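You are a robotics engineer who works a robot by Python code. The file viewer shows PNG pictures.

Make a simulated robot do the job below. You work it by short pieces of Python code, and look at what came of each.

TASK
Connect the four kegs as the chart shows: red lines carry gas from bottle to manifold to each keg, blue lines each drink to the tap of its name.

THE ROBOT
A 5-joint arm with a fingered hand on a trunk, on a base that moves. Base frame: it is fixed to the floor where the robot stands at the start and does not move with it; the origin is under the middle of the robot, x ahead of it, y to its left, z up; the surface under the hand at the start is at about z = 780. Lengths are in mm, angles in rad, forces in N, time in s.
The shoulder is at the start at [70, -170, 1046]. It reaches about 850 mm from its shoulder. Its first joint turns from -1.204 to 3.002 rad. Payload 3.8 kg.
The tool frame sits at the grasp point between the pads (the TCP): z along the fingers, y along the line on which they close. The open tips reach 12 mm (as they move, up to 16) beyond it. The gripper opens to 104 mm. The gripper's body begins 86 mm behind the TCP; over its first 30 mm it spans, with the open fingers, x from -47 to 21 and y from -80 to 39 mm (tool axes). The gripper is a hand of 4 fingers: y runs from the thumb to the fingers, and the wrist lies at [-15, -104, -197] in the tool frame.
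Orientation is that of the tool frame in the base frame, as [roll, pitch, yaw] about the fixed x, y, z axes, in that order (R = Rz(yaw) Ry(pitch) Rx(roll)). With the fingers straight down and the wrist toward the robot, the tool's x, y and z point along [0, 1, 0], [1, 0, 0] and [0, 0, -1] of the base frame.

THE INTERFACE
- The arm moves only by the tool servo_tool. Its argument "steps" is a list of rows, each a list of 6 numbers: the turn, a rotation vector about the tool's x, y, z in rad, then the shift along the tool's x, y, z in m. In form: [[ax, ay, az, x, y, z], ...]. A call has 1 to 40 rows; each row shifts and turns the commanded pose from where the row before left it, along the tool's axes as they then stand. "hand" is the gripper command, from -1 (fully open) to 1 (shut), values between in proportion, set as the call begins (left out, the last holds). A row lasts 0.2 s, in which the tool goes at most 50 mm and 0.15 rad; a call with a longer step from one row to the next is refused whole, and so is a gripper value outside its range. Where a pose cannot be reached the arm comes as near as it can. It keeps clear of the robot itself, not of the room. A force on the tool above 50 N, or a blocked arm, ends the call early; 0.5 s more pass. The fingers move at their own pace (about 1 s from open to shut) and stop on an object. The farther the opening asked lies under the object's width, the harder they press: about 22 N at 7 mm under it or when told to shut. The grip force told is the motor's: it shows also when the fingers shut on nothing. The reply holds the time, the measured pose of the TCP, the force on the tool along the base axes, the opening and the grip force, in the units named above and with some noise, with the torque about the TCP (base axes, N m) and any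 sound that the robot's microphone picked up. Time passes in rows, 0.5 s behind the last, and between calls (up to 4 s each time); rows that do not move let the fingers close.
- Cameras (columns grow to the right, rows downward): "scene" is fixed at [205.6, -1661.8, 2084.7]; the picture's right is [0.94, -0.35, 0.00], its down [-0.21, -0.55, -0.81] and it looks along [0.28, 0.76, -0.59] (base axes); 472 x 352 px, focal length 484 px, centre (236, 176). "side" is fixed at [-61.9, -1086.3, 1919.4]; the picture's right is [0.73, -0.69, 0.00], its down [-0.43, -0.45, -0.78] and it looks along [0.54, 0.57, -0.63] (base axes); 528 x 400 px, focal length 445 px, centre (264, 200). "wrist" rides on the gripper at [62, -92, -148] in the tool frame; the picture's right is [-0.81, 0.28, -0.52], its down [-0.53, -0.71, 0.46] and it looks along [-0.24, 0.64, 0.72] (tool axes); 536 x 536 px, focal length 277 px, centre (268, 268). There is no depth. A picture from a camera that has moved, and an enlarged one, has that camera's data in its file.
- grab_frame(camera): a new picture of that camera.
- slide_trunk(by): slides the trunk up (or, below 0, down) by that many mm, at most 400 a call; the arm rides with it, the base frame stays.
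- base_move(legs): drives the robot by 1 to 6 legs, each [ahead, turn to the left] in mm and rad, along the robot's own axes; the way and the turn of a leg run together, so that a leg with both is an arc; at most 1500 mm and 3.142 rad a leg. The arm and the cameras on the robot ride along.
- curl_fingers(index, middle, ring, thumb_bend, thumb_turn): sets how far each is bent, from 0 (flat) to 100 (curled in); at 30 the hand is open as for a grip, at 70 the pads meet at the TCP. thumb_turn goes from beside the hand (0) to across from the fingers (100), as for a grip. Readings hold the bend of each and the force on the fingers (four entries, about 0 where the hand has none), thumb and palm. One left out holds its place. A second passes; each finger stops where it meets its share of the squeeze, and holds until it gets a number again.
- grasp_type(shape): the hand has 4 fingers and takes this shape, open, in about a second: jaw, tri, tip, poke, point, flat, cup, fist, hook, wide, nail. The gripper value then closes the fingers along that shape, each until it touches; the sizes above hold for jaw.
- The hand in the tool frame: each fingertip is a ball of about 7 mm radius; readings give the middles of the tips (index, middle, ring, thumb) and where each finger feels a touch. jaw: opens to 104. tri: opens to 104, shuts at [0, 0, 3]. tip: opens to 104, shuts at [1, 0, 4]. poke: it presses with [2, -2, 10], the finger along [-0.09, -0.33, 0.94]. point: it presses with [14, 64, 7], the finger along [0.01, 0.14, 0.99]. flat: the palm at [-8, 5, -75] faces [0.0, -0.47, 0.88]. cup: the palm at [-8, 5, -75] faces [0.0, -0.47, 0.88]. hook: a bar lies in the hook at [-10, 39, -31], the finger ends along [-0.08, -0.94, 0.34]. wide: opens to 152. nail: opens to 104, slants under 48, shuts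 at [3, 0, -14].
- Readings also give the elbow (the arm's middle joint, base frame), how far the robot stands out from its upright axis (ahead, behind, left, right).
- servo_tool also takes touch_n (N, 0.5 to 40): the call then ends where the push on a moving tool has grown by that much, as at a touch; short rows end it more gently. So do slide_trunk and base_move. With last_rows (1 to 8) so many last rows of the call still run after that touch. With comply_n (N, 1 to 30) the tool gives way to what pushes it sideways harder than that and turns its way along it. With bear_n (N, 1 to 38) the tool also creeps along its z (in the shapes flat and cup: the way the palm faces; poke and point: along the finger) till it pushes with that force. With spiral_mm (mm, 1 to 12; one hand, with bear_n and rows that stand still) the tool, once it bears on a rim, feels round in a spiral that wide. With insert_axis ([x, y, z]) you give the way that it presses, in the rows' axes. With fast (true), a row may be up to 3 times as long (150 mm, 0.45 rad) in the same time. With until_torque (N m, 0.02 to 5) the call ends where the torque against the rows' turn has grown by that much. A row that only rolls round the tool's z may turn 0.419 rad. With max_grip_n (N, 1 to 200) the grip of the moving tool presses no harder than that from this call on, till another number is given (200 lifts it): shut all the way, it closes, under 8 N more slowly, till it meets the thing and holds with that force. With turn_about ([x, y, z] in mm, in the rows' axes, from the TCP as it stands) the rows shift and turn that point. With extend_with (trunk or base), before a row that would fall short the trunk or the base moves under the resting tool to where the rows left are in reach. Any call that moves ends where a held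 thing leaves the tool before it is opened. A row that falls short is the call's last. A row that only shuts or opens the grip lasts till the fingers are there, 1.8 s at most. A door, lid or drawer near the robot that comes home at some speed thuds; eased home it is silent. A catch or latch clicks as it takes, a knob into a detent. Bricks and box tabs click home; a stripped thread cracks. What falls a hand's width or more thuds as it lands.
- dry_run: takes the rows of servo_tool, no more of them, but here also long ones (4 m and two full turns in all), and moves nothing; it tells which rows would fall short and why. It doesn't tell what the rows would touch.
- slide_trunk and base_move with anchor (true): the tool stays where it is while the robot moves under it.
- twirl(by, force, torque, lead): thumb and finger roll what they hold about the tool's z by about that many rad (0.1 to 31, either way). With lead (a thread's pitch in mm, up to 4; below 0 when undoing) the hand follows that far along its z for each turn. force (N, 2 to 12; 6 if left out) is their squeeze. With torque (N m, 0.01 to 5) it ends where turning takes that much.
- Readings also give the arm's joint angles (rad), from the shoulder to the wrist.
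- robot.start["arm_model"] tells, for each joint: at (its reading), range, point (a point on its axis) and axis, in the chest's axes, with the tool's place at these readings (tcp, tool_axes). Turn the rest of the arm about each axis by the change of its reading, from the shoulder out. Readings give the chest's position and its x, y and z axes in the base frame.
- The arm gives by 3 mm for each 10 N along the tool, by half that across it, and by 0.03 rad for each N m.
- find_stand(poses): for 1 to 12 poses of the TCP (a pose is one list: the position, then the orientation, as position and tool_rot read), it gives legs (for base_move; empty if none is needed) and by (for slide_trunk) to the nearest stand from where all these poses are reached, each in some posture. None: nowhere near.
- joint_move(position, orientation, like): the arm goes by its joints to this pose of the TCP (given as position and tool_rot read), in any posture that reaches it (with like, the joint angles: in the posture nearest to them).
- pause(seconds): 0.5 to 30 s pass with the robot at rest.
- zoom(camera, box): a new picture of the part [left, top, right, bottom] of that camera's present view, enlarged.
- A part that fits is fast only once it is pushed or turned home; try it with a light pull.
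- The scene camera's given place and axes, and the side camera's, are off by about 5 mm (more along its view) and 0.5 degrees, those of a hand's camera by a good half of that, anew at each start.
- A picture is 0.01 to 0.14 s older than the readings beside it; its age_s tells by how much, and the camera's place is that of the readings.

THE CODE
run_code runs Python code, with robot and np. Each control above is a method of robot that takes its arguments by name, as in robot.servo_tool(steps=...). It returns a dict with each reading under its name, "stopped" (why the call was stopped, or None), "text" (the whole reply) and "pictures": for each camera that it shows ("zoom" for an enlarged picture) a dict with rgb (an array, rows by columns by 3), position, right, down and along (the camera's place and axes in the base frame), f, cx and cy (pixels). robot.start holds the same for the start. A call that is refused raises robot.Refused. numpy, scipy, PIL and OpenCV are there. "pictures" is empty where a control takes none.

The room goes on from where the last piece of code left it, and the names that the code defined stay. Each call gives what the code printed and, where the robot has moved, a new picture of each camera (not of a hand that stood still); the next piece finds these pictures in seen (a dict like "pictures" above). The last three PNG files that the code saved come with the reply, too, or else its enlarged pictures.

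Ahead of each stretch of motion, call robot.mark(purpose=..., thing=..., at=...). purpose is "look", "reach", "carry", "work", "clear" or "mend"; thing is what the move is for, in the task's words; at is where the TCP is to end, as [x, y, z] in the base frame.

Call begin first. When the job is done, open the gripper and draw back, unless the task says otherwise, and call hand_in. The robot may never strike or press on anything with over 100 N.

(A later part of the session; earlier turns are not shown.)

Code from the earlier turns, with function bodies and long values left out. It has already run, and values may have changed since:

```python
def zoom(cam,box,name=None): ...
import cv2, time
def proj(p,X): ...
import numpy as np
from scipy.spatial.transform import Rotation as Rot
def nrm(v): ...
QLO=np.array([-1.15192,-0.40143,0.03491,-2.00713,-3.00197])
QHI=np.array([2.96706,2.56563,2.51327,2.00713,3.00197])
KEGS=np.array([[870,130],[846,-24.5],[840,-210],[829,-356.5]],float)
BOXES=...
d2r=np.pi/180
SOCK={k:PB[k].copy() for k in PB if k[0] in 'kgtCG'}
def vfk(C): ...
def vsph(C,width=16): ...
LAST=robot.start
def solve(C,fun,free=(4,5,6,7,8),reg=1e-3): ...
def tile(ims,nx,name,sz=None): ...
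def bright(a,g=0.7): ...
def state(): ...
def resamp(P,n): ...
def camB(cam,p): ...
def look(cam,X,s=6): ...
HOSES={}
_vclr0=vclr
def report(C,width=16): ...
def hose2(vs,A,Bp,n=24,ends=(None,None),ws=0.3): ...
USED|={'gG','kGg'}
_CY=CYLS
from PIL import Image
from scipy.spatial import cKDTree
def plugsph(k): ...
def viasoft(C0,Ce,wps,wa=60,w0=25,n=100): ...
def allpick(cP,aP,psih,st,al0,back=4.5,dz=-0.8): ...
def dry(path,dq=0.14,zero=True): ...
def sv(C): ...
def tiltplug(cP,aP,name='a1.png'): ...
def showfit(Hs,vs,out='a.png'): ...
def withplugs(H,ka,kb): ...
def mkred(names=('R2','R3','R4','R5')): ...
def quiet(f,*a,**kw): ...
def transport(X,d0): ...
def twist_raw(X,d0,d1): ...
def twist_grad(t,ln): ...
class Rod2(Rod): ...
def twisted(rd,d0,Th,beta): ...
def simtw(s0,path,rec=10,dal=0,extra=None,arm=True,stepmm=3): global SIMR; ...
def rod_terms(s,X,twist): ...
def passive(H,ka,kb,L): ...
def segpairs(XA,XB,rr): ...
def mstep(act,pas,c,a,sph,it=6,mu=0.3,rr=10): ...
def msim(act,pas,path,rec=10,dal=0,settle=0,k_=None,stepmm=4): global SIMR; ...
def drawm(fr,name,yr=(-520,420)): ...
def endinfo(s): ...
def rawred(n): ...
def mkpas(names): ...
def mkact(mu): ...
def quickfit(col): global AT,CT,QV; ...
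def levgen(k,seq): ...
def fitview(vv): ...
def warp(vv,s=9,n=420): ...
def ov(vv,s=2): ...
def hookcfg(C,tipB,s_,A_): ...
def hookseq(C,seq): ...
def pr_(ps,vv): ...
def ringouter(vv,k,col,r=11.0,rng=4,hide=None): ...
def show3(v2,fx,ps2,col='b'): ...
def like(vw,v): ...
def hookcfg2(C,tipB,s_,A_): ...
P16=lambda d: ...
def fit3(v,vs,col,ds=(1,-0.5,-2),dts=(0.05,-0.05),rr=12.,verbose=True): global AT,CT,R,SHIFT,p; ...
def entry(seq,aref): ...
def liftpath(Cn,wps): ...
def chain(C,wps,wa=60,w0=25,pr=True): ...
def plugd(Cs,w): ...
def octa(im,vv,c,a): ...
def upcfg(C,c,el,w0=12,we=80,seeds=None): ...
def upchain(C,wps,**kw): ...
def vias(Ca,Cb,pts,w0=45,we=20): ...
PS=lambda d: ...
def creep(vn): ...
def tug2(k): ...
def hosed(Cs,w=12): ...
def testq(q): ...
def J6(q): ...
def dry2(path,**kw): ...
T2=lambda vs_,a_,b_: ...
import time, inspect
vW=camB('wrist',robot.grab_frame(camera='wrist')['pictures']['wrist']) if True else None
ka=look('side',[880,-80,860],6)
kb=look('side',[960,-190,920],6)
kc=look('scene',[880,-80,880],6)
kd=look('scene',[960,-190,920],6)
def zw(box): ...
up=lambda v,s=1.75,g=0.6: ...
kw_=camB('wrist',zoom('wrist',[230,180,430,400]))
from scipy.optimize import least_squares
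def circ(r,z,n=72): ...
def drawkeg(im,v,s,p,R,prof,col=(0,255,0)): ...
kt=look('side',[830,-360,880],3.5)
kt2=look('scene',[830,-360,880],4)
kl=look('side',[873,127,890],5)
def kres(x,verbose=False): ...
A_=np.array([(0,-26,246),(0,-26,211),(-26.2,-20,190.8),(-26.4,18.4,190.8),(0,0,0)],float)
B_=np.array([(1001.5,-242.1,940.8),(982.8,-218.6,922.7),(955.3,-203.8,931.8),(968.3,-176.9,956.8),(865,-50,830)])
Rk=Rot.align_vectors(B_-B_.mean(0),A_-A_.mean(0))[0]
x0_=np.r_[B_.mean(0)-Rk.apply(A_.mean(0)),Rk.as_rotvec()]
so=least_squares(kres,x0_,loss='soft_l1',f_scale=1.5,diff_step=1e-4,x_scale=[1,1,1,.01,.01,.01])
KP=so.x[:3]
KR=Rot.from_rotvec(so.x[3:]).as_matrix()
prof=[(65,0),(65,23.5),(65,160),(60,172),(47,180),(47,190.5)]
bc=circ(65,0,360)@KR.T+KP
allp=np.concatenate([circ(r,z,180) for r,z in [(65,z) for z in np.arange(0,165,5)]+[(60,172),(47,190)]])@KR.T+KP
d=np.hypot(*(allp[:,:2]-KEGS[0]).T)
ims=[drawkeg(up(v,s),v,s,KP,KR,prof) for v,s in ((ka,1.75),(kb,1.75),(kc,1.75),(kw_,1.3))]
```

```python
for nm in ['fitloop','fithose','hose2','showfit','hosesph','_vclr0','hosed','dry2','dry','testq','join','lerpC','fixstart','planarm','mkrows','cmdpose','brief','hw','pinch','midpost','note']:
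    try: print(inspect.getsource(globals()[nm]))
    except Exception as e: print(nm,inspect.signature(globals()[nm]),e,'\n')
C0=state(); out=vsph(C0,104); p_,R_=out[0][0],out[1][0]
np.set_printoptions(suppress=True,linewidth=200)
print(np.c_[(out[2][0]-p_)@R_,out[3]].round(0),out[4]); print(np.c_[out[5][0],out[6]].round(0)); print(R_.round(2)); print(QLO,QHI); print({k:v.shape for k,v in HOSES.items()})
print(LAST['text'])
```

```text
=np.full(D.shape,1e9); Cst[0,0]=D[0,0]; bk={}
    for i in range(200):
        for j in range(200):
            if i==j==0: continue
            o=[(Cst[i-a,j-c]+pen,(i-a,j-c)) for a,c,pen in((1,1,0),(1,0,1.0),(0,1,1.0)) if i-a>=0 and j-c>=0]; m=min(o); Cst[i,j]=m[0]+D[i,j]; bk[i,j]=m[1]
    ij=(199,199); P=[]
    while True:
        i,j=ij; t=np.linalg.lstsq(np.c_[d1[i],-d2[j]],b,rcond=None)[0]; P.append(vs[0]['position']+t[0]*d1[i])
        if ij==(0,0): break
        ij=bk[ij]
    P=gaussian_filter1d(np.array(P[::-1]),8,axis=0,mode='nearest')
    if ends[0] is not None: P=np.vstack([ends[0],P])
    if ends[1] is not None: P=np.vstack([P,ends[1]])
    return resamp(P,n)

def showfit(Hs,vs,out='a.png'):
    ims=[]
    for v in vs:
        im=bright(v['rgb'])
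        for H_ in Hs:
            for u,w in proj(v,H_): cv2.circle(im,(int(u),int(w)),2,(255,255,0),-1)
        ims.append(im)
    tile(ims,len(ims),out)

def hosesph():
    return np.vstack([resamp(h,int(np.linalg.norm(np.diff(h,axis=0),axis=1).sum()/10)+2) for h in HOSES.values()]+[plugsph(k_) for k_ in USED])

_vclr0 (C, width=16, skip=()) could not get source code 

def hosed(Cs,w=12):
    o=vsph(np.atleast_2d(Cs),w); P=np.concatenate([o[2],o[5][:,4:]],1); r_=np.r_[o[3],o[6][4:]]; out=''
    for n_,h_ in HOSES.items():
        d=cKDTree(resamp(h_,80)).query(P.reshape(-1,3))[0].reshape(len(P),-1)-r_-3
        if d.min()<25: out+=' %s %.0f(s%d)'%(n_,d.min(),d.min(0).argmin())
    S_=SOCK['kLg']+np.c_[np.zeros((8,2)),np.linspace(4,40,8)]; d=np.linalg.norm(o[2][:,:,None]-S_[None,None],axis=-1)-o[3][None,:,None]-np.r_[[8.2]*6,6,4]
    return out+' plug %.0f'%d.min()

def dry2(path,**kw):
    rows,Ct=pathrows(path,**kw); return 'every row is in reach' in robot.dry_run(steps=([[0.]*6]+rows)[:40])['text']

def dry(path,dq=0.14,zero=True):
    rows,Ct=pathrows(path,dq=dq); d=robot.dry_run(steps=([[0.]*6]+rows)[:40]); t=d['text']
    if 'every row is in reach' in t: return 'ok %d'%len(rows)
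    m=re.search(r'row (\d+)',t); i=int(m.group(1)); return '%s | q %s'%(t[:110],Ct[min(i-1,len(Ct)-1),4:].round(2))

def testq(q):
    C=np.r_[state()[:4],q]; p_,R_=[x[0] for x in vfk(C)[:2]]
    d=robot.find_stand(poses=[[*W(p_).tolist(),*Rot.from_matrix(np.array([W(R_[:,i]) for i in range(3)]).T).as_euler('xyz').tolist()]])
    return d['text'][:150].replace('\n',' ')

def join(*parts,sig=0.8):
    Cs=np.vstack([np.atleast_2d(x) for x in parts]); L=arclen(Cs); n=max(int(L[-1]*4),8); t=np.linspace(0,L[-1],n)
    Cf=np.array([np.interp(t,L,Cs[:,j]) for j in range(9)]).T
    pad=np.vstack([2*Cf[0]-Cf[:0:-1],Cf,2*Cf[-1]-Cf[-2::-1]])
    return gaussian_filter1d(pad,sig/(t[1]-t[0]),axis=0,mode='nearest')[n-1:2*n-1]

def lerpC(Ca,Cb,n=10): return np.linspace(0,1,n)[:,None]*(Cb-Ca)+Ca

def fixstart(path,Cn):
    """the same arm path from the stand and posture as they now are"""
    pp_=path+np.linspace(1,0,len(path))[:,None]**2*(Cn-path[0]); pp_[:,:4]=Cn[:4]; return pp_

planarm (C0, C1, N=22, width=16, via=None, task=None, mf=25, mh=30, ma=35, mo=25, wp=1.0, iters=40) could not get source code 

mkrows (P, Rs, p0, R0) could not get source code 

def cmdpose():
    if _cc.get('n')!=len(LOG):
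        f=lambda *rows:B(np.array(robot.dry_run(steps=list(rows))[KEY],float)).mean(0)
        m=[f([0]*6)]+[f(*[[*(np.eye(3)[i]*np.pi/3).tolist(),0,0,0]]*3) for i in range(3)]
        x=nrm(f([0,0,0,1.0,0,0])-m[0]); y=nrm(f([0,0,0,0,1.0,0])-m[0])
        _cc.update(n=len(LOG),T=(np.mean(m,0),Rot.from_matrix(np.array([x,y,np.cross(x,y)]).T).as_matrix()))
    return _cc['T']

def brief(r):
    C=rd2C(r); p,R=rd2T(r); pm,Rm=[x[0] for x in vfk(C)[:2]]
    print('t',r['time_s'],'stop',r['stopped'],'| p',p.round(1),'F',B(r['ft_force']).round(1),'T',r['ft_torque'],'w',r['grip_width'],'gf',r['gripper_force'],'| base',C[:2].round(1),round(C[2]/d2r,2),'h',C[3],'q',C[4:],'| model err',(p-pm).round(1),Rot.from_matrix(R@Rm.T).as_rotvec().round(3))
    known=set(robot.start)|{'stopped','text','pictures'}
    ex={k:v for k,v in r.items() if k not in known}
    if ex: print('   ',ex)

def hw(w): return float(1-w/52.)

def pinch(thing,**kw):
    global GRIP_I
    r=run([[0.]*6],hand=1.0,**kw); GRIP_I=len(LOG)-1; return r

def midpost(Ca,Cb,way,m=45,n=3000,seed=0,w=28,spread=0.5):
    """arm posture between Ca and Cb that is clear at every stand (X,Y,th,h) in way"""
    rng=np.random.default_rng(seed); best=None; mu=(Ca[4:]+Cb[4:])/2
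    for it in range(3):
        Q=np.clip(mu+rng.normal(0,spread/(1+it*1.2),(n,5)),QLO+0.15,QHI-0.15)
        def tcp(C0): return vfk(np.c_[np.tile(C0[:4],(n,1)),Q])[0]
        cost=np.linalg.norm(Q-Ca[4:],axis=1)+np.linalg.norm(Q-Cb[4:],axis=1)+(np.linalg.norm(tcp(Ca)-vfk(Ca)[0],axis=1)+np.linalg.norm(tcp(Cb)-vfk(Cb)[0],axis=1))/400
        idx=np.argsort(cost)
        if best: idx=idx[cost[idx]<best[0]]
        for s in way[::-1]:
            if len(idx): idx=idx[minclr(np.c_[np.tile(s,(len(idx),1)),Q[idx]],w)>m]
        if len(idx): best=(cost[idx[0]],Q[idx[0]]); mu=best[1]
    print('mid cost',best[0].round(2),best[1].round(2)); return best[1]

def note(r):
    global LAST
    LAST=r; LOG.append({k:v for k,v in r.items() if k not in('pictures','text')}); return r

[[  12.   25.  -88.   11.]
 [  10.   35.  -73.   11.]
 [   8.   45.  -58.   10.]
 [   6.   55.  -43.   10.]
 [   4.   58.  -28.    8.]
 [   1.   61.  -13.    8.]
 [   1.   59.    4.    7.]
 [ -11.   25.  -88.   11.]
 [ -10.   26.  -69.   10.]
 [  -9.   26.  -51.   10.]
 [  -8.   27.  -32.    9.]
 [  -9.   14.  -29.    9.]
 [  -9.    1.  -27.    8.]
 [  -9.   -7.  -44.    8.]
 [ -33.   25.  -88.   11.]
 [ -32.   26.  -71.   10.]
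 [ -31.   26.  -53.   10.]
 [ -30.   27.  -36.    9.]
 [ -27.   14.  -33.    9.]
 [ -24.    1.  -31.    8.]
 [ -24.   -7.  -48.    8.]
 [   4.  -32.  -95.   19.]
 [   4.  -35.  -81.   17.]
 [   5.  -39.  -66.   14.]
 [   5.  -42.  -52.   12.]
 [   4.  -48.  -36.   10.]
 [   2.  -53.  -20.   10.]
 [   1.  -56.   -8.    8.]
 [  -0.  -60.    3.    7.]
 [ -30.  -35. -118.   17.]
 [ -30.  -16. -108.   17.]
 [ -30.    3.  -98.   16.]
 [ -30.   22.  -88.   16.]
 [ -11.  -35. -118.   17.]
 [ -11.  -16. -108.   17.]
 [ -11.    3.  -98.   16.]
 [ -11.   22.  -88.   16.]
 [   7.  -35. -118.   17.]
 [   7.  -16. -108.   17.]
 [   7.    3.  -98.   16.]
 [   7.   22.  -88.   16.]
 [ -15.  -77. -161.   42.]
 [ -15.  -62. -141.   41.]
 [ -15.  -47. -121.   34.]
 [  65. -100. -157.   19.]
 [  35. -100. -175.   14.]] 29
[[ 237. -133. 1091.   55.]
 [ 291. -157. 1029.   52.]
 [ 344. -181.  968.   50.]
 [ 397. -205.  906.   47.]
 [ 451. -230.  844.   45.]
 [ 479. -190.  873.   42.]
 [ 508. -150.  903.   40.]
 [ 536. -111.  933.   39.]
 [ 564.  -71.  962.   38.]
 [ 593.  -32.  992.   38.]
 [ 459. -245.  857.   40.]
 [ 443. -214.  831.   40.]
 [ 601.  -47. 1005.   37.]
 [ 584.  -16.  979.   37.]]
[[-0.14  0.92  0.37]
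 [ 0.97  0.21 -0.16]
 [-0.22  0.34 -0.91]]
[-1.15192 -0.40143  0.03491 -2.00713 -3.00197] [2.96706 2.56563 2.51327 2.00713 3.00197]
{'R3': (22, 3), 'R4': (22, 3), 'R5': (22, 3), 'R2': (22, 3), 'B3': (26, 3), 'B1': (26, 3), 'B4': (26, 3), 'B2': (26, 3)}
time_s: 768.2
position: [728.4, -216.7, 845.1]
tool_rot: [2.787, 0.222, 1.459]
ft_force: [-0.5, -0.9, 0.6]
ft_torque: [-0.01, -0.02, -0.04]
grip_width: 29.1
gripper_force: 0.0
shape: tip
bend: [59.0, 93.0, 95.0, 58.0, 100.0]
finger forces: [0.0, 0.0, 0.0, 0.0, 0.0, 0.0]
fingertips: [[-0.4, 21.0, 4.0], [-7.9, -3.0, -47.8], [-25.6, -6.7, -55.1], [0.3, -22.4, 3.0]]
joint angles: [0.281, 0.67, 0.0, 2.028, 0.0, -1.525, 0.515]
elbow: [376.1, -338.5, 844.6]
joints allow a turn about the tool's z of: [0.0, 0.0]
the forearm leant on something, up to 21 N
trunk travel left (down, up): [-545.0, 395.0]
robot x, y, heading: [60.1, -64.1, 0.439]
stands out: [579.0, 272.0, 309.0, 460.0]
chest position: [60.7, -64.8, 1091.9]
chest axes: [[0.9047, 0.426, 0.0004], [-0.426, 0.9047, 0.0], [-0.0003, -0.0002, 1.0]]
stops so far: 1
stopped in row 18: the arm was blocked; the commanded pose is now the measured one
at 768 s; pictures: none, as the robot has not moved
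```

```python
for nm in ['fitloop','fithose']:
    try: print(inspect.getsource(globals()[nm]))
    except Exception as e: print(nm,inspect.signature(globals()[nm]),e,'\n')
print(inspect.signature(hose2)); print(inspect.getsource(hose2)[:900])
ha=look('side',[880,-30,1000],2.3); hb=look('scene',[880,-30,1000],2.4)
def ov(v,s,Hs,g=0.6):
    im=up(v,s,g)
    for H_ in Hs:
        for u,w in proj(v,H_)*s: cv2.circle(im,(int(u),int(w)),2,(255,255,0),-1)
    return im
Image.fromarray(ov(ha,3,[HOSES[k] for k in ('R3','B1','B2','B3','R4','R5')])).save('a.png')
Image.fromarray(ov(hb,3.3,[HOSES[k] for k in ('R3','B1','B2','B3','R4','R5')])).save('b.png')
print({k:np.round(v,1) for k,v in SOCK.items()})
```

```text
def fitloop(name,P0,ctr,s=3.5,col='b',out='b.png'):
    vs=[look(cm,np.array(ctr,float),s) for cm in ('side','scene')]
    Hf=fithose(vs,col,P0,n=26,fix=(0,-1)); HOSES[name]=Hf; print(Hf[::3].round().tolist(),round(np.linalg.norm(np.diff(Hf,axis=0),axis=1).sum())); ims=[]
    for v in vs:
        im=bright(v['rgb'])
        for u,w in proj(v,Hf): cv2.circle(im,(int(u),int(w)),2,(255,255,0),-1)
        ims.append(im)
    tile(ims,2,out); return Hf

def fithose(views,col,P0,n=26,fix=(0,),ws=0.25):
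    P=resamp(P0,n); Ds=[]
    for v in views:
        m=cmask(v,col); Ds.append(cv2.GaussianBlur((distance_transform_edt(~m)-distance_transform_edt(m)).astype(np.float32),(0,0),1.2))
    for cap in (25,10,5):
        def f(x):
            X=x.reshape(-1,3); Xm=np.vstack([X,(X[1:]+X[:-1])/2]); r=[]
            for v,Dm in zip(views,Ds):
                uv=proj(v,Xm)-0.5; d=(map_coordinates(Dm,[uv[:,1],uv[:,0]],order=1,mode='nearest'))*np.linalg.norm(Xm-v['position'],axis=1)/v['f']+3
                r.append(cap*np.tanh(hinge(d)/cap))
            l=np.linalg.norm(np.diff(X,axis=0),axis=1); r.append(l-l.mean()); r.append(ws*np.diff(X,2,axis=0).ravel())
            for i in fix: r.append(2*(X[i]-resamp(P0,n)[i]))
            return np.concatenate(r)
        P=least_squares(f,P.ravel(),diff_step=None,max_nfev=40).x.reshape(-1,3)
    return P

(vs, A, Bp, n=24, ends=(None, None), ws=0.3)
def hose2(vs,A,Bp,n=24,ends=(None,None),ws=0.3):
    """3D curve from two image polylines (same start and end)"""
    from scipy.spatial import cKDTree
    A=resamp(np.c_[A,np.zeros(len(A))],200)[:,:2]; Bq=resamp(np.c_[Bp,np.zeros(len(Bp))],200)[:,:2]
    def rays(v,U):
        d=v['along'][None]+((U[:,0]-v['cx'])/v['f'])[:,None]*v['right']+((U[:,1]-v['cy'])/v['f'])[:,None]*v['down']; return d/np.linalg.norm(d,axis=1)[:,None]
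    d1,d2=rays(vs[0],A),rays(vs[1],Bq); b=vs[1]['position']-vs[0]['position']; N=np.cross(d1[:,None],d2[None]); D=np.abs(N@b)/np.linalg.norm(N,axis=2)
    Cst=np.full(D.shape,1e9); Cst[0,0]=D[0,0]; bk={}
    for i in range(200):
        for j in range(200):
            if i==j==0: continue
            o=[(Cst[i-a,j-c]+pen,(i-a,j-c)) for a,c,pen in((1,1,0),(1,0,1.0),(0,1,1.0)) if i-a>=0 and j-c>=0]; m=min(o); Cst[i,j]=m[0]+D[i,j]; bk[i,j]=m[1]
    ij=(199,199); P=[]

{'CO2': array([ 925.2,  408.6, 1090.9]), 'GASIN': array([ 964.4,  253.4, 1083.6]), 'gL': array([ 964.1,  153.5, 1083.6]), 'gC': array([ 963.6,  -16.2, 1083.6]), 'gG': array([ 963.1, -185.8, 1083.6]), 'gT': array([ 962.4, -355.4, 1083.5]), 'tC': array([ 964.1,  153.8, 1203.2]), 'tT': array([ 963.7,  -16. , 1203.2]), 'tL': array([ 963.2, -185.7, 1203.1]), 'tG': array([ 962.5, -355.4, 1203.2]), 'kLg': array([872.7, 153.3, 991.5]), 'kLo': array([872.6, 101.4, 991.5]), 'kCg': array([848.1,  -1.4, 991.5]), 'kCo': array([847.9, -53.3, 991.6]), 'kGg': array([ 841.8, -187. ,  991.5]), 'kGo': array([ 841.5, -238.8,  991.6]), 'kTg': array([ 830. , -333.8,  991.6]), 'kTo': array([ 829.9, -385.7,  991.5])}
at 768 s; pictures: a.png, b.png
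```

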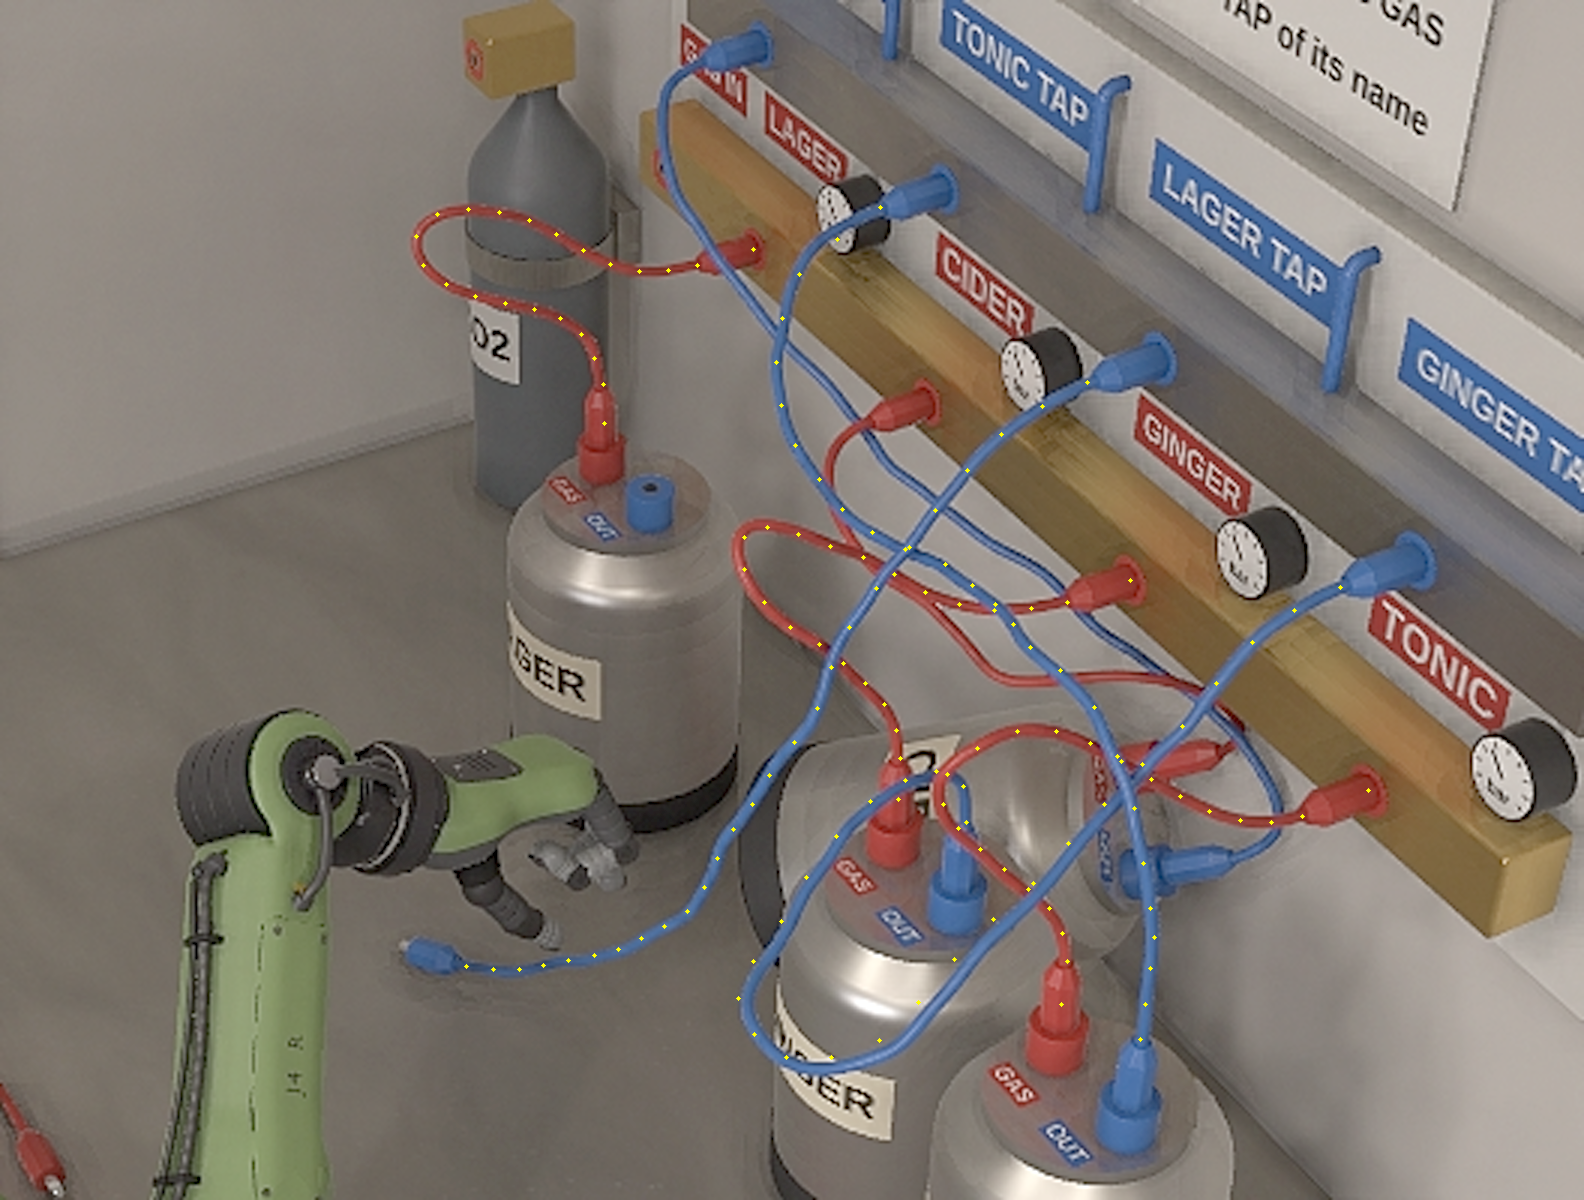

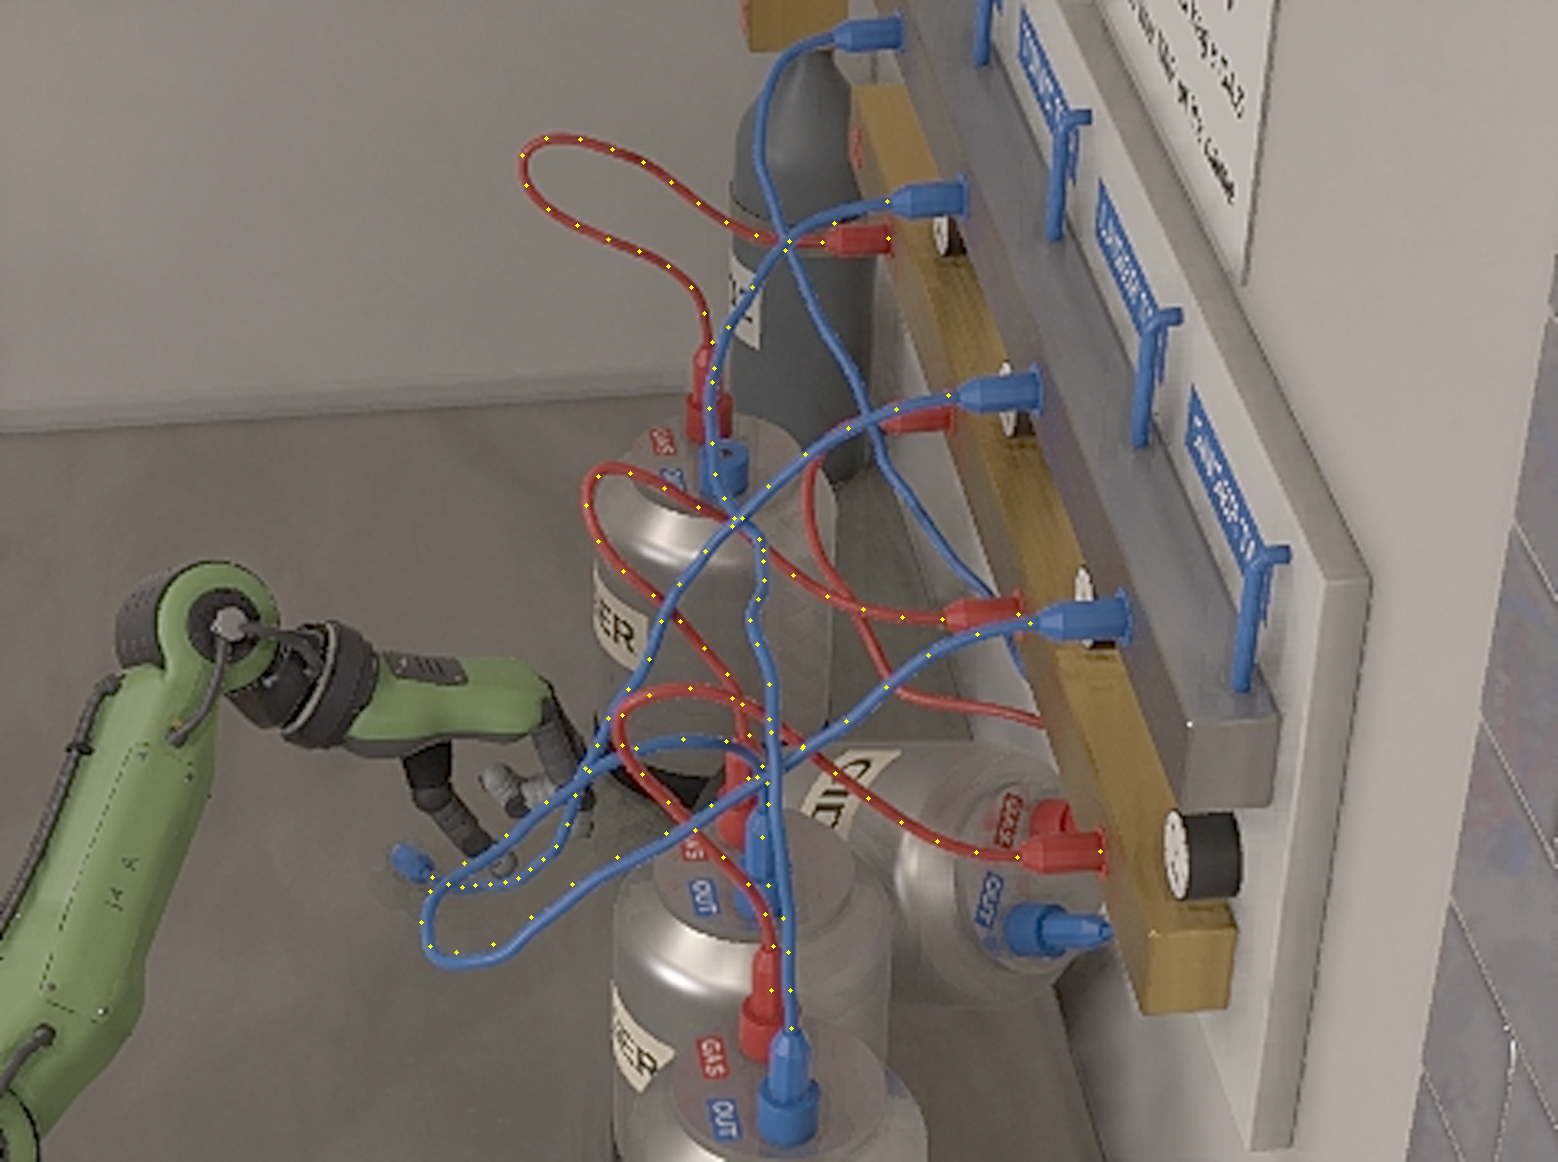

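```python
tailg=KR@[0,26,247]+KP; tailo=KR@[0,-26,246]+KP
HOSES_OLD=dict(HOSES)
R2a=hose2([ha,hb],np.array([(862,420),(835,450),(830,490),(850,545),(890,575),(935,605),(970,650),(1005,680),(1080,678),(1150,678)])/3.,np.array([(880,420),(830,440),(808,480),(815,540),(850,600),(885,670),(905,697),(970,708),(1040,722)])/3.3,n=14)
print(R2a.round())
HOSES['R2']=resamp(np.vstack([SOCK['gC']-[35,0,0],R2a[1:],[1015,-205,1000],tailg]),22)
B4a=hose2([ha,hb],np.array([(705,58),(670,85),(665,160),(700,235),(770,325),(830,390),(890,465),(960,520),(1040,575),(1100,630)])/3.,np.array([(835,37),(785,55),(760,130),(770,205),(810,305),(860,395),(885,470),(925,530),(985,590),(1020,665)])/3.3,n=14); print(B4a.round())
HOSES['B4']=resamp(np.vstack([B4a,[1015,-240,985],tailo]),26)
print(HOSES['B2'].round()); print(HOSES['R3'][::2].round()); print(USED)
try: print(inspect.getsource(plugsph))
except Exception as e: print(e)
print(_CY())
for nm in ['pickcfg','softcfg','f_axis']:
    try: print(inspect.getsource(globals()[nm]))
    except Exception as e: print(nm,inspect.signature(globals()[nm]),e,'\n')
o=vfk(C0); print([np.shape(x) for x in o]); c=_vclr0(C0,30); print({k:np.shape(v) for k,v in c.items()}); print(report(C0,30))
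```

```text
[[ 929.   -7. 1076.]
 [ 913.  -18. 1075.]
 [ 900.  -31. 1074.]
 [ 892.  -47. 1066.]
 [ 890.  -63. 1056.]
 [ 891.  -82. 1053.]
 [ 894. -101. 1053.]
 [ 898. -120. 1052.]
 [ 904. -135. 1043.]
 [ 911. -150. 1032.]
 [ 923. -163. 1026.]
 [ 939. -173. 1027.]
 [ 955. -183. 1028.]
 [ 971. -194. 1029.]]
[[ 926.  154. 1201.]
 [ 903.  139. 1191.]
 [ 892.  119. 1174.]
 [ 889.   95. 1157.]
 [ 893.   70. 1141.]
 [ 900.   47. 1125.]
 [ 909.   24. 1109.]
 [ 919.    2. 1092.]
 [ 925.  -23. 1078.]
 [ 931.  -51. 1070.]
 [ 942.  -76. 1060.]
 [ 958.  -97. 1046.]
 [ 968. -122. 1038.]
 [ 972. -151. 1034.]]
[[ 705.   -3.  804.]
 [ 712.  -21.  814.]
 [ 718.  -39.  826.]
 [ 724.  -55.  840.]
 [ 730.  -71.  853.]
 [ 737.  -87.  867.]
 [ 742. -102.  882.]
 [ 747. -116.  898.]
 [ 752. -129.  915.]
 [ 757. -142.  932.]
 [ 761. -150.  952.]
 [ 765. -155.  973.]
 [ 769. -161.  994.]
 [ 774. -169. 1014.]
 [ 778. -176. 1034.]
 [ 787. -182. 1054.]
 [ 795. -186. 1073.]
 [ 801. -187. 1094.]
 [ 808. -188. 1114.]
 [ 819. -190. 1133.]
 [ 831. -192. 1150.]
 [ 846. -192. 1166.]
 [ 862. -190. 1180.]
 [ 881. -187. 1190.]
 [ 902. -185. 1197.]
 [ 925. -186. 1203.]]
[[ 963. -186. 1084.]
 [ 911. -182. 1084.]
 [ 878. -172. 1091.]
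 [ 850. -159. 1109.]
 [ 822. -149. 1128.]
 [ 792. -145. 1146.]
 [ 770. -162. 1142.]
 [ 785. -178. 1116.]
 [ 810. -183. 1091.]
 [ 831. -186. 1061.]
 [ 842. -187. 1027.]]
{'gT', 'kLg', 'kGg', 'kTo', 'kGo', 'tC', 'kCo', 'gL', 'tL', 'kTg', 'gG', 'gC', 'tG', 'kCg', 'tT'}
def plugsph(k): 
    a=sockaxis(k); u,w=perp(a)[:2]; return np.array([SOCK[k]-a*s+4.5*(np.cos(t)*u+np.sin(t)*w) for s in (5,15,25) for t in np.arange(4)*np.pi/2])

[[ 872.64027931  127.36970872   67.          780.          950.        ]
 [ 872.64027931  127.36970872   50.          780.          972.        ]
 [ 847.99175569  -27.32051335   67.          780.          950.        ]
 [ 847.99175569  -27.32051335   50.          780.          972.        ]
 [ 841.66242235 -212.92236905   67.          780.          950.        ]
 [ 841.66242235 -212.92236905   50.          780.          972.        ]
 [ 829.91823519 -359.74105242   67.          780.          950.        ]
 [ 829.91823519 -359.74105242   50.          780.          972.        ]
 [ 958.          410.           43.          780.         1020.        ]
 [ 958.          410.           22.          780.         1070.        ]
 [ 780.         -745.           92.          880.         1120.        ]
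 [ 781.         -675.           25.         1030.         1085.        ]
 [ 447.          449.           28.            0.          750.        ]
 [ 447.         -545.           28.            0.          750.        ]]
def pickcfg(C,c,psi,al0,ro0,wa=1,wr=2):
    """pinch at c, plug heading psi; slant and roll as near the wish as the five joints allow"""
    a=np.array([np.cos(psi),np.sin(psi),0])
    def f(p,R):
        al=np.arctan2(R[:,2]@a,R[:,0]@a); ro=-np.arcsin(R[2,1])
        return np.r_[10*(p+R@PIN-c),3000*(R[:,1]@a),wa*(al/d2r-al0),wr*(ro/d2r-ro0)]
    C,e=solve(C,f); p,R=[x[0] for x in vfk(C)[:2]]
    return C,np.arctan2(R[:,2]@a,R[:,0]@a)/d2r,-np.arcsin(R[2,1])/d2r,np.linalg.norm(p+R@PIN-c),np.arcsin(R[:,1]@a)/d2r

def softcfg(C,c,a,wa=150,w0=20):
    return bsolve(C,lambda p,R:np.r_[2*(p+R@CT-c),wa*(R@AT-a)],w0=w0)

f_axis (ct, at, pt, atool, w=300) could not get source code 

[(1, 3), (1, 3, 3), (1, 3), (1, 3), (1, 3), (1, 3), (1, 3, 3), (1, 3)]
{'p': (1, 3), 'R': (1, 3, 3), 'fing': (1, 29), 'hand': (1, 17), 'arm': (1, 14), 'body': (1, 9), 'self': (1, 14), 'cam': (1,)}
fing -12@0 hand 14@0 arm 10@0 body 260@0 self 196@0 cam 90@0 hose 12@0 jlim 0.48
at 768 s; pictures: none, as the robot has not moved
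```

```python
KP0=KP+[0,0,2.0]; KR0=KR.copy()
kax=KR0[:,2]; kd_=nrm(np.r_[kax[:2],0]); ka_=np.cross([0,0,1.],kd_); th0=np.arccos(kax[2]); ku=np.cross(kax,ka_); ku*=np.sign(ku[2])
KPIV=KP0-65*ku; print(KPIV,ka_,kd_,ku,th0/d2r)
def kegat(th):
    Rr=Rot.from_rotvec(ka_*(th-th0)).as_matrix(); return KPIV+Rr@(KP0-KPIV),Rr
print(kegat(0)[0],(kegat(0)[1]@KR0).round(3))
_o=vsph(C0,104); _L=(_o[2][0]-_o[0][0])@_o[1][0]; _r=_o[3].copy()
def hsph(w,shape='jaw'):
    o=vsph(C0,min(w,104)); L=(o[2][0]-o[0][0])@o[1][0]; r_=o[3].copy()
    if w>104:
        e=(w-104)/2; f=np.linspace(0,1,7); L[:7,1]+=e*f**1.2; L[:7,2]-=f*16*((w-104)/48)**1.3; f=np.r_[0,np.linspace(0,1,7)]; L[21:29,1]-=e*f; L[21:29,2]-=f*16*((w-104)/48)**1.3
    if shape=='jaw':
        L[:7,0]=np.linspace(12,6,7); L[7:14]=L[:7]; L[7:14,0]=-11; L[14:21]=L[:7]; L[14:21,0]=np.linspace(-33,-28,7); r_[7:14]=r_[:7]; r_[14:21]=r_[:7]
    return L,r_
KPROF=np.array([(0,0),(65,0),(65,163),(61,173),(47,181),(47,191),(0,191)],float)
def kegsd(P,kp,ax):
    d=P-kp; z=d@ax; rr=np.linalg.norm(d-z[...,None]*ax,axis=-1); Q=np.stack([rr,z],-1); best=np.full(z.shape,1e9)
    for a,b in zip(KPROF[:-1],KPROF[1:]):
        t=np.clip(((Q-a)@(b-a))/((b-a)@(b-a)),0,1); best=np.minimum(best,np.linalg.norm(Q-a-t[...,None]*(b-a),axis=-1))
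    ins=(z>0)&(z<191)&(rr<np.interp(z,[0,163,173,181,191],[65,65,61,47,47]))
    return np.where(ins,-best,best)
def boxsd(P,b):
    c=np.array([b[0]+b[1],b[2]+b[3],b[4]+b[5]])/2; h=np.array([b[1]-b[0],b[3]-b[2],b[5]-b[4]])/2; q=np.abs(P-c)-h
    return np.linalg.norm(np.maximum(q,0),axis=-1)+np.minimum(q.max(-1),0)
UPZ=np.array([0,0,1.]); TIPS=[5,6,12,13,19,20,27,28]
_HT={}
def kclr(Cs,ths,w,shape='jaw',tips=False):
    Cs=np.atleast_2d(Cs); ths=np.broadcast_to(ths,len(Cs)); L,r_=hsph(w,shape); o=vsph(Cs,16); p,R=o[0],o[1]
    Ph=p[:,None]+np.einsum('nij,kj->nki',R,L); P=np.concatenate([Ph,o[5]],1); rr=np.r_[r_,o[6]]; c={}
    c['room']=np.min([boxsd(P,b) for b in BOXES],0)-rr
    c['lager']=kegsd(P,np.r_[KEGS[0],780.5],UPZ)-rr; c['ginger']=kegsd(P,np.r_[KEGS[2],780.5],UPZ)-rr
    cc=[]
    for i,t in enumerate(ths):
        kp,Rr=kegat(t); cc.append(kegsd(P[i],kp,Rr@kax)-rr)
    cc=np.array(cc)
    if not tips: cc[:,TIPS]=99
    c['cider']=cc
    for n_ in ('B2','R3','B1'):
        if n_ not in _HT: _HT[n_]=cKDTree(resamp(HOSES[n_] if n_!='B2' else np.vstack([[692,35,792],HOSES['B2']]),120))
        c[n_]=_HT[n_].query(P.reshape(-1,3))[0].reshape(P.shape[:2])-rr-3.5
    c['self']=_vclr0(Cs,16)['self']
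    return c
def krep(Cs,ths,w,**kw):
    c=kclr(Cs,ths,w,**kw); return ' '.join('%s %.0f@%d/s%d'%(k,v.min(),*np.unravel_index(v.argmin(),v.shape)) for k,v in c.items())
def gripT(th,s,phi,psi,beta=0,inw=0):
    kp,Rr=kegat(th); ax=Rr@kax; u=Rr@(np.cos(psi)*ku+np.sin(psi)*ka_); y=Rr@(np.cos(psi)*ka_-np.sin(psi)*ku)
    z=-u*np.cos(beta)+ax*np.sin(beta); mid=kp+s*ax+(72*np.cos(phi)-inw)*u
    return mid,y,z,u,ax
PADZ=np.array([-3.,0,2.])
def kcfg(C,th,s,phi,psi,inw=0,free=(4,5,6,7,8),beta=None,wb=0):
    mid,y,z,u,ax=gripT(th,s,phi,psi,beta or 0,inw)
    C,e=solve(C,lambda p,R:np.r_[p+R@PADZ-mid,120*(R[:,1]-y),wb*(R[:,2]-z)],free=free); p,R=[x[0] for x in vfk(C)[:2]]
    return C,np.arctan2(R[:,2]@ax,-R[:,2]@u)/d2r,np.linalg.norm(p+R@PADZ-mid)+120*np.linalg.norm(R[:,1]-y)
print(krep(C0,th0,30,shape='tip',tips=True))
rng=np.random.default_rng(0); t0=time.time()
for h in (1090,1200,1300,1400):
  for psi in (0,-20,-40):
    sols=[]
    for it in range(25):
        C=np.r_[C0[:3],h,rng.uniform(QLO,QHI)]; C,b,e=kcfg(C,th0,28,58*d2r,psi*d2r)
        if e<1 and (C[4:]>QLO).all() and (C[4:]<QHI).all() and not any(np.abs(C-s_).max()<0.05 for s_ in sols):
            sols.append(C); print(h,psi,C[4:].round(2),'beta %.0f'%b,krep(C,th0,112))
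print(time.time()-t0)
```

```text
[904.17541192 -80.94484564 779.44146788] [ 0.80597695  0.59194692 -0.        ] [ 0.59194692 -0.80597695  0.        ] [-0.30034286  0.40893772  0.8617216 ] 59.51043680397749
[865.69886235 -28.55634372 779.44146788] [[ 0.992  0.126 -0.   ]
 [-0.126  0.992  0.   ]
 [ 0.     0.     1.   ]]
room 10@0/s57 lager 83@0/s3 ginger 107@0/s17 cider 55@0/s17 B2 11@0/s27 R3 167@0/s32 B1 215@0/s32 self 196@0/s0
1090 0 [ 0.72  0.6   1.44 -1.41 -0.41] beta 11 room 64@0/s20 lager 38@0/s40 ginger 47@0/s28 cider 7@0/s26 B2 80@0/s26 R3 113@0/s58 B1 111@0/s58 self 201@0/s0
1090 0 [-0.97  2.35  1.03  0.48  2.4 ] beta -30 room 58@0/s19 lager 77@0/s3 ginger 42@0/s42 cider 6@0/s18 B2 -0@0/s59 R3 -3@0/s59 B1 19@0/s58 self 233@0/s0
1090 -20 [-0.8   2.23  1.64 -0.51  1.83] beta 1 room 73@0/s28 lager 63@0/s3 ginger 32@0/s28 cider 8@0/s26 B2 21@0/s42 R3 83@0/s42 B1 132@0/s41 self 240@0/s0
1090 -20 [ 0.36  0.76  1.71 -1.02 -0.15] beta 19 room 36@0/s57 lager 55@0/s3 ginger 32@0/s28 cider 6@0/s26 B2 36@0/s42 R3 123@0/s43 B1 172@0/s42 self 210@0/s0
1090 -40 [ 0.03  1.07  1.7  -0.45  0.43] beta 9 room 50@0/s28 lager 77@0/s5 ginger 21@0/s28 cider 7@0/s26 B2 -19@0/s42 R3 97@0/s30 B1 176@0/s32 self 240@0/s0
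1200 0 [ 0.57  0.57  1.3  -1.16 -0.3 ] beta 8 room 63@0/s20 lager 40@0/s0 ginger 47@0/s28 cider 7@0/s26 B2 80@0/s26 R3 102@0/s58 B1 100@0/s58 self 191@0/s0
1200 -20 [ 0.25  0.7   1.52 -0.76 -0.07] beta 12 room 72@0/s28 lager 57@0/s3 ginger 32@0/s28 cider 7@0/s26 B2 34@0/s42 R3 109@0/s43 B1 157@0/s42 self 199@0/s0
1200 -40 [ 0.04  0.85  1.45 -0.19  0.27] beta 4 room 50@0/s28 lager 78@0/s5 ginger 21@0/s28 cider 7@0/s26 B2 -23@0/s42 R3 88@0/s30 B1 172@0/s32 self 217@0/s0
1300 0 [ 0.54  0.52  1.04 -0.89 -0.25] beta 4 room 63@0/s20 lager 44@0/s0 ginger 47@0/s28 cider 7@0/s26 B2 80@0/s26 R3 88@0/s58 B1 86@0/s58 self 183@0/s0
1300 -20 [ 0.25  0.6   1.23 -0.48 -0.09] beta 7 room 72@0/s28 lager 60@0/s3 ginger 32@0/s28 cider 7@0/s26 B2 30@0/s42 R3 97@0/s42 B1 143@0/s58 self 187@0/s0
1300 -40 [0.13 0.66 1.1  0.1  0.07] beta 4 room 50@0/s28 lager 78@0/s5 ginger 21@0/s28 cider 7@0/s26 B2 -23@0/s42 R3 88@0/s30 B1 171@0/s32 self 193@0/s0
1400 0 [ 0.7   0.45  0.44 -0.45 -0.28] beta -1 room 62@0/s20 lager 49@0/s0 ginger 47@0/s28 cider 8@0/s26 B2 75@0/s58 R3 73@0/s58 B1 73@0/s58 self 181@0/s0
1400 -20 [ 0.39  0.49  0.73 -0.1  -0.18] beta 5 room 72@0/s28 lager 61@0/s3 ginger 32@0/s28 cider 7@0/s26 B2 26@0/s42 R3 91@0/s42 B1 137@0/s58 self 175@0/s0
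17.13115167617798
at 768 s; pictures: none, as the robot has not moved
```

```python
THS=np.array([59.5,52,45,38,30,20,10,0])*d2r
def arc(C,s,phi,psi,ths=THS,inw=0):
    out=[];bs=[];es=[]
    for t in ths:
        C,b,e=kcfg(C,t,s,phi,psi,inw); out.append(C); bs.append(b); es.append(e)
    return np.array(out),np.array(bs),np.array(es)
for h in (1090,1200,1300):
  for psi in (0,-10,-20,-30):
    A,bs,es=arc(np.r_[C0[:3],h,0.4,0.7,1.5,-1,-0.15],30,58*d2r,psi*d2r)
    print(h,psi,'beta',bs.round(),'err',es.round()); print('    ',A[0,4:].round(2),A[3,4:].round(2),A[-1,4:].round(2),'jl %.2f'%min((A[:,4:]-QLO).min(),(QHI-A[:,4:]).min())); print('    ',krep(A,THS,112))
```

```text
1090 0 beta [ 11.   2.  -6. -14. -24. -35. -47. -58.] err [0. 0. 0. 0. 0. 0. 0. 0.]
     [ 0.72  0.6   1.44 -1.4  -0.42] [ 0.7   0.55  1.49 -1.45 -0.36] [ 0.61  0.48  1.49 -1.41 -0.27] jl 0.55
     room 17@7/s6 lager -11@7/s3 ginger 46@0/s28 cider -14@7/s32 B2 60@7/s26 R3 112@0/s58 B1 110@0/s58 self 182@7/s0
1090 -10 beta [ 17.   9.   2.  -6. -15. -26. -37. -48.] err [0. 0. 0. 0. 0. 0. 0. 0.]
     [ 0.53  0.67  1.61 -1.22 -0.32] [ 0.52  0.61  1.66 -1.28 -0.37] [ 0.51  0.5   1.6  -1.31 -0.43] jl 0.69
     room 14@7/s57 lager -9@7/s3 ginger 38@0/s28 cider -2@7/s16 B2 53@7/s25 R3 125@0/s43 B1 148@0/s58 self 180@7/s0
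1090 -20 beta [ 20.  13.   7.   0.  -7. -17. -27. -37.] err [0. 0. 0. 0. 0. 0. 0. 0.]
     [ 0.36  0.77  1.7  -1.01 -0.16] [ 0.34  0.69  1.76 -1.05 -0.31] [ 0.37  0.54  1.71 -1.15 -0.56] jl 0.75
     room -2@7/s57 lager 0@7/s5 ginger 30@0/s28 cider 3@7/s18 B2 36@0/s42 R3 121@0/s43 B1 171@0/s42 self 182@7/s0
1090 -30 beta [ 17.  12.   8.   3.  -3. -10. -18. -26.] err [0. 0. 0. 0. 0. 0. 0. 0.]
     [ 0.2   0.89  1.74 -0.77  0.09] [ 0.18  0.81  1.79 -0.79 -0.17] [ 0.22  0.61  1.77 -0.91 -0.64] jl 0.71
     room -8@7/s57 lager 8@7/s5 ginger 24@0/s28 cider 6@0/s26 B2 8@0/s42 R3 113@0/s43 B1 177@0/s32 self 188@7/s0
1200 0 beta [  8.  -1.  -9. -17. -27. -38. -50. -61.] err [0. 0. 0. 0. 0. 0. 0. 0.]
     [ 0.57  0.57  1.3  -1.16 -0.31] [ 0.55  0.52  1.34 -1.2  -0.26] [ 0.51  0.44  1.29 -1.12 -0.19] jl 0.81
     room 17@7/s6 lager -9@7/s3 ginger 46@0/s28 cider -19@7/s32 B2 60@7/s26 R3 100@0/s58 B1 98@0/s58 self 172@7/s0
1200 -10 beta [ 12.   4.  -3. -11. -19. -30. -42. -53.] err [0. 0. 0. 0. 0. 0. 0. 0.]
     [ 0.4   0.63  1.45 -0.98 -0.21] [ 0.39  0.56  1.48 -1.02 -0.27] [ 0.41  0.46  1.38 -1.03 -0.35] jl 0.86
     room 16@7/s6 lager -8@7/s3 ginger 38@0/s28 cider -6@7/s32 B2 54@7/s25 R3 114@0/s42 B1 130@0/s58 self 171@7/s0
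1200 -20 beta [ 13.   6.   0.  -6. -13. -23. -33. -43.] err [0. 0. 0. 0. 0. 0. 0. 0.]
     [ 0.26  0.7   1.52 -0.76 -0.07] [ 0.25  0.63  1.56 -0.8  -0.24] [ 0.3   0.48  1.47 -0.89 -0.5 ] jl 0.88
     room 15@7/s6 lager 0@7/s5 ginger 30@0/s28 cider 0@7/s18 B2 33@0/s42 R3 107@0/s43 B1 156@0/s42 self 172@7/s0
1200 -30 beta [ 10.   5.   1.  -4.  -9. -16. -24. -33.] err [0. 0. 0. 0. 0. 0. 0. 0.]
     [ 0.13  0.78  1.52 -0.5   0.1 ] [ 0.13  0.7   1.57 -0.53 -0.17] [ 0.19  0.52  1.51 -0.68 -0.63] jl 0.92
     room 14@7/s6 lager 8@7/s5 ginger 24@0/s28 cider 5@7/s18 B2 3@0/s42 R3 98@0/s43 B1 169@0/s32 self 175@7/s0
1300 0 beta [  4.  -5. -13. -21. -30. -42. -53. -65.] err [0. 0. 0. 0. 0. 0. 0. 0.]
     [ 0.54  0.52  1.04 -0.89 -0.25] [ 0.52  0.47  1.08 -0.92 -0.21] [ 0.52  0.39  0.94 -0.8  -0.17] jl 0.79
     room 18@7/s6 lager -8@7/s3 ginger 46@0/s28 cider -25@7/s31 B2 60@7/s26 R3 86@0/s58 B1 85@0/s58 self 166@7/s0
1300 -10 beta [  7.  -1.  -8. -15. -24. -35. -46. -57.] err [0. 0. 0. 0. 0. 0. 0. 0.]
     [ 0.38  0.56  1.18 -0.71 -0.18] [ 0.37  0.5   1.21 -0.75 -0.24] [ 0.43  0.4   1.05 -0.73 -0.34] jl 0.80
     room 17@7/s6 lager -7@7/s3 ginger 38@0/s28 cider -12@7/s32 B2 55@7/s26 R3 97@0/s58 B1 116@0/s58 self 164@7/s0
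1300 -20 beta [  8.   1.  -5. -11. -18. -27. -37. -48.] err [0. 0. 0. 0. 0. 0. 0. 0.]
     [ 0.25  0.6   1.23 -0.48 -0.09] [ 0.25  0.54  1.27 -0.52 -0.25] [ 0.33  0.41  1.12 -0.6  -0.5 ] jl 0.81
     room 15@7/s6 lager 0@7/s5 ginger 30@0/s28 cider -1@7/s16 B2 29@0/s42 R3 96@0/s42 B1 142@0/s58 self 163@7/s0
1300 -30 beta [  6.   1.  -3.  -8. -13. -20. -28. -37.] err [0. 0. 0. 0. 0. 0. 0. 0.]
     [ 0.17  0.64  1.21 -0.21  0.01] [ 0.16  0.57  1.25 -0.26 -0.25] [ 0.24  0.43  1.16 -0.4  -0.66] jl 0.83
     room 14@7/s6 lager 8@7/s5 ginger 24@0/s28 cider 3@7/s18 B2 0@0/s42 R3 90@0/s43 B1 162@0/s42 self 163@7/s0
at 768 s; pictures: none, as the robot has not moved
```

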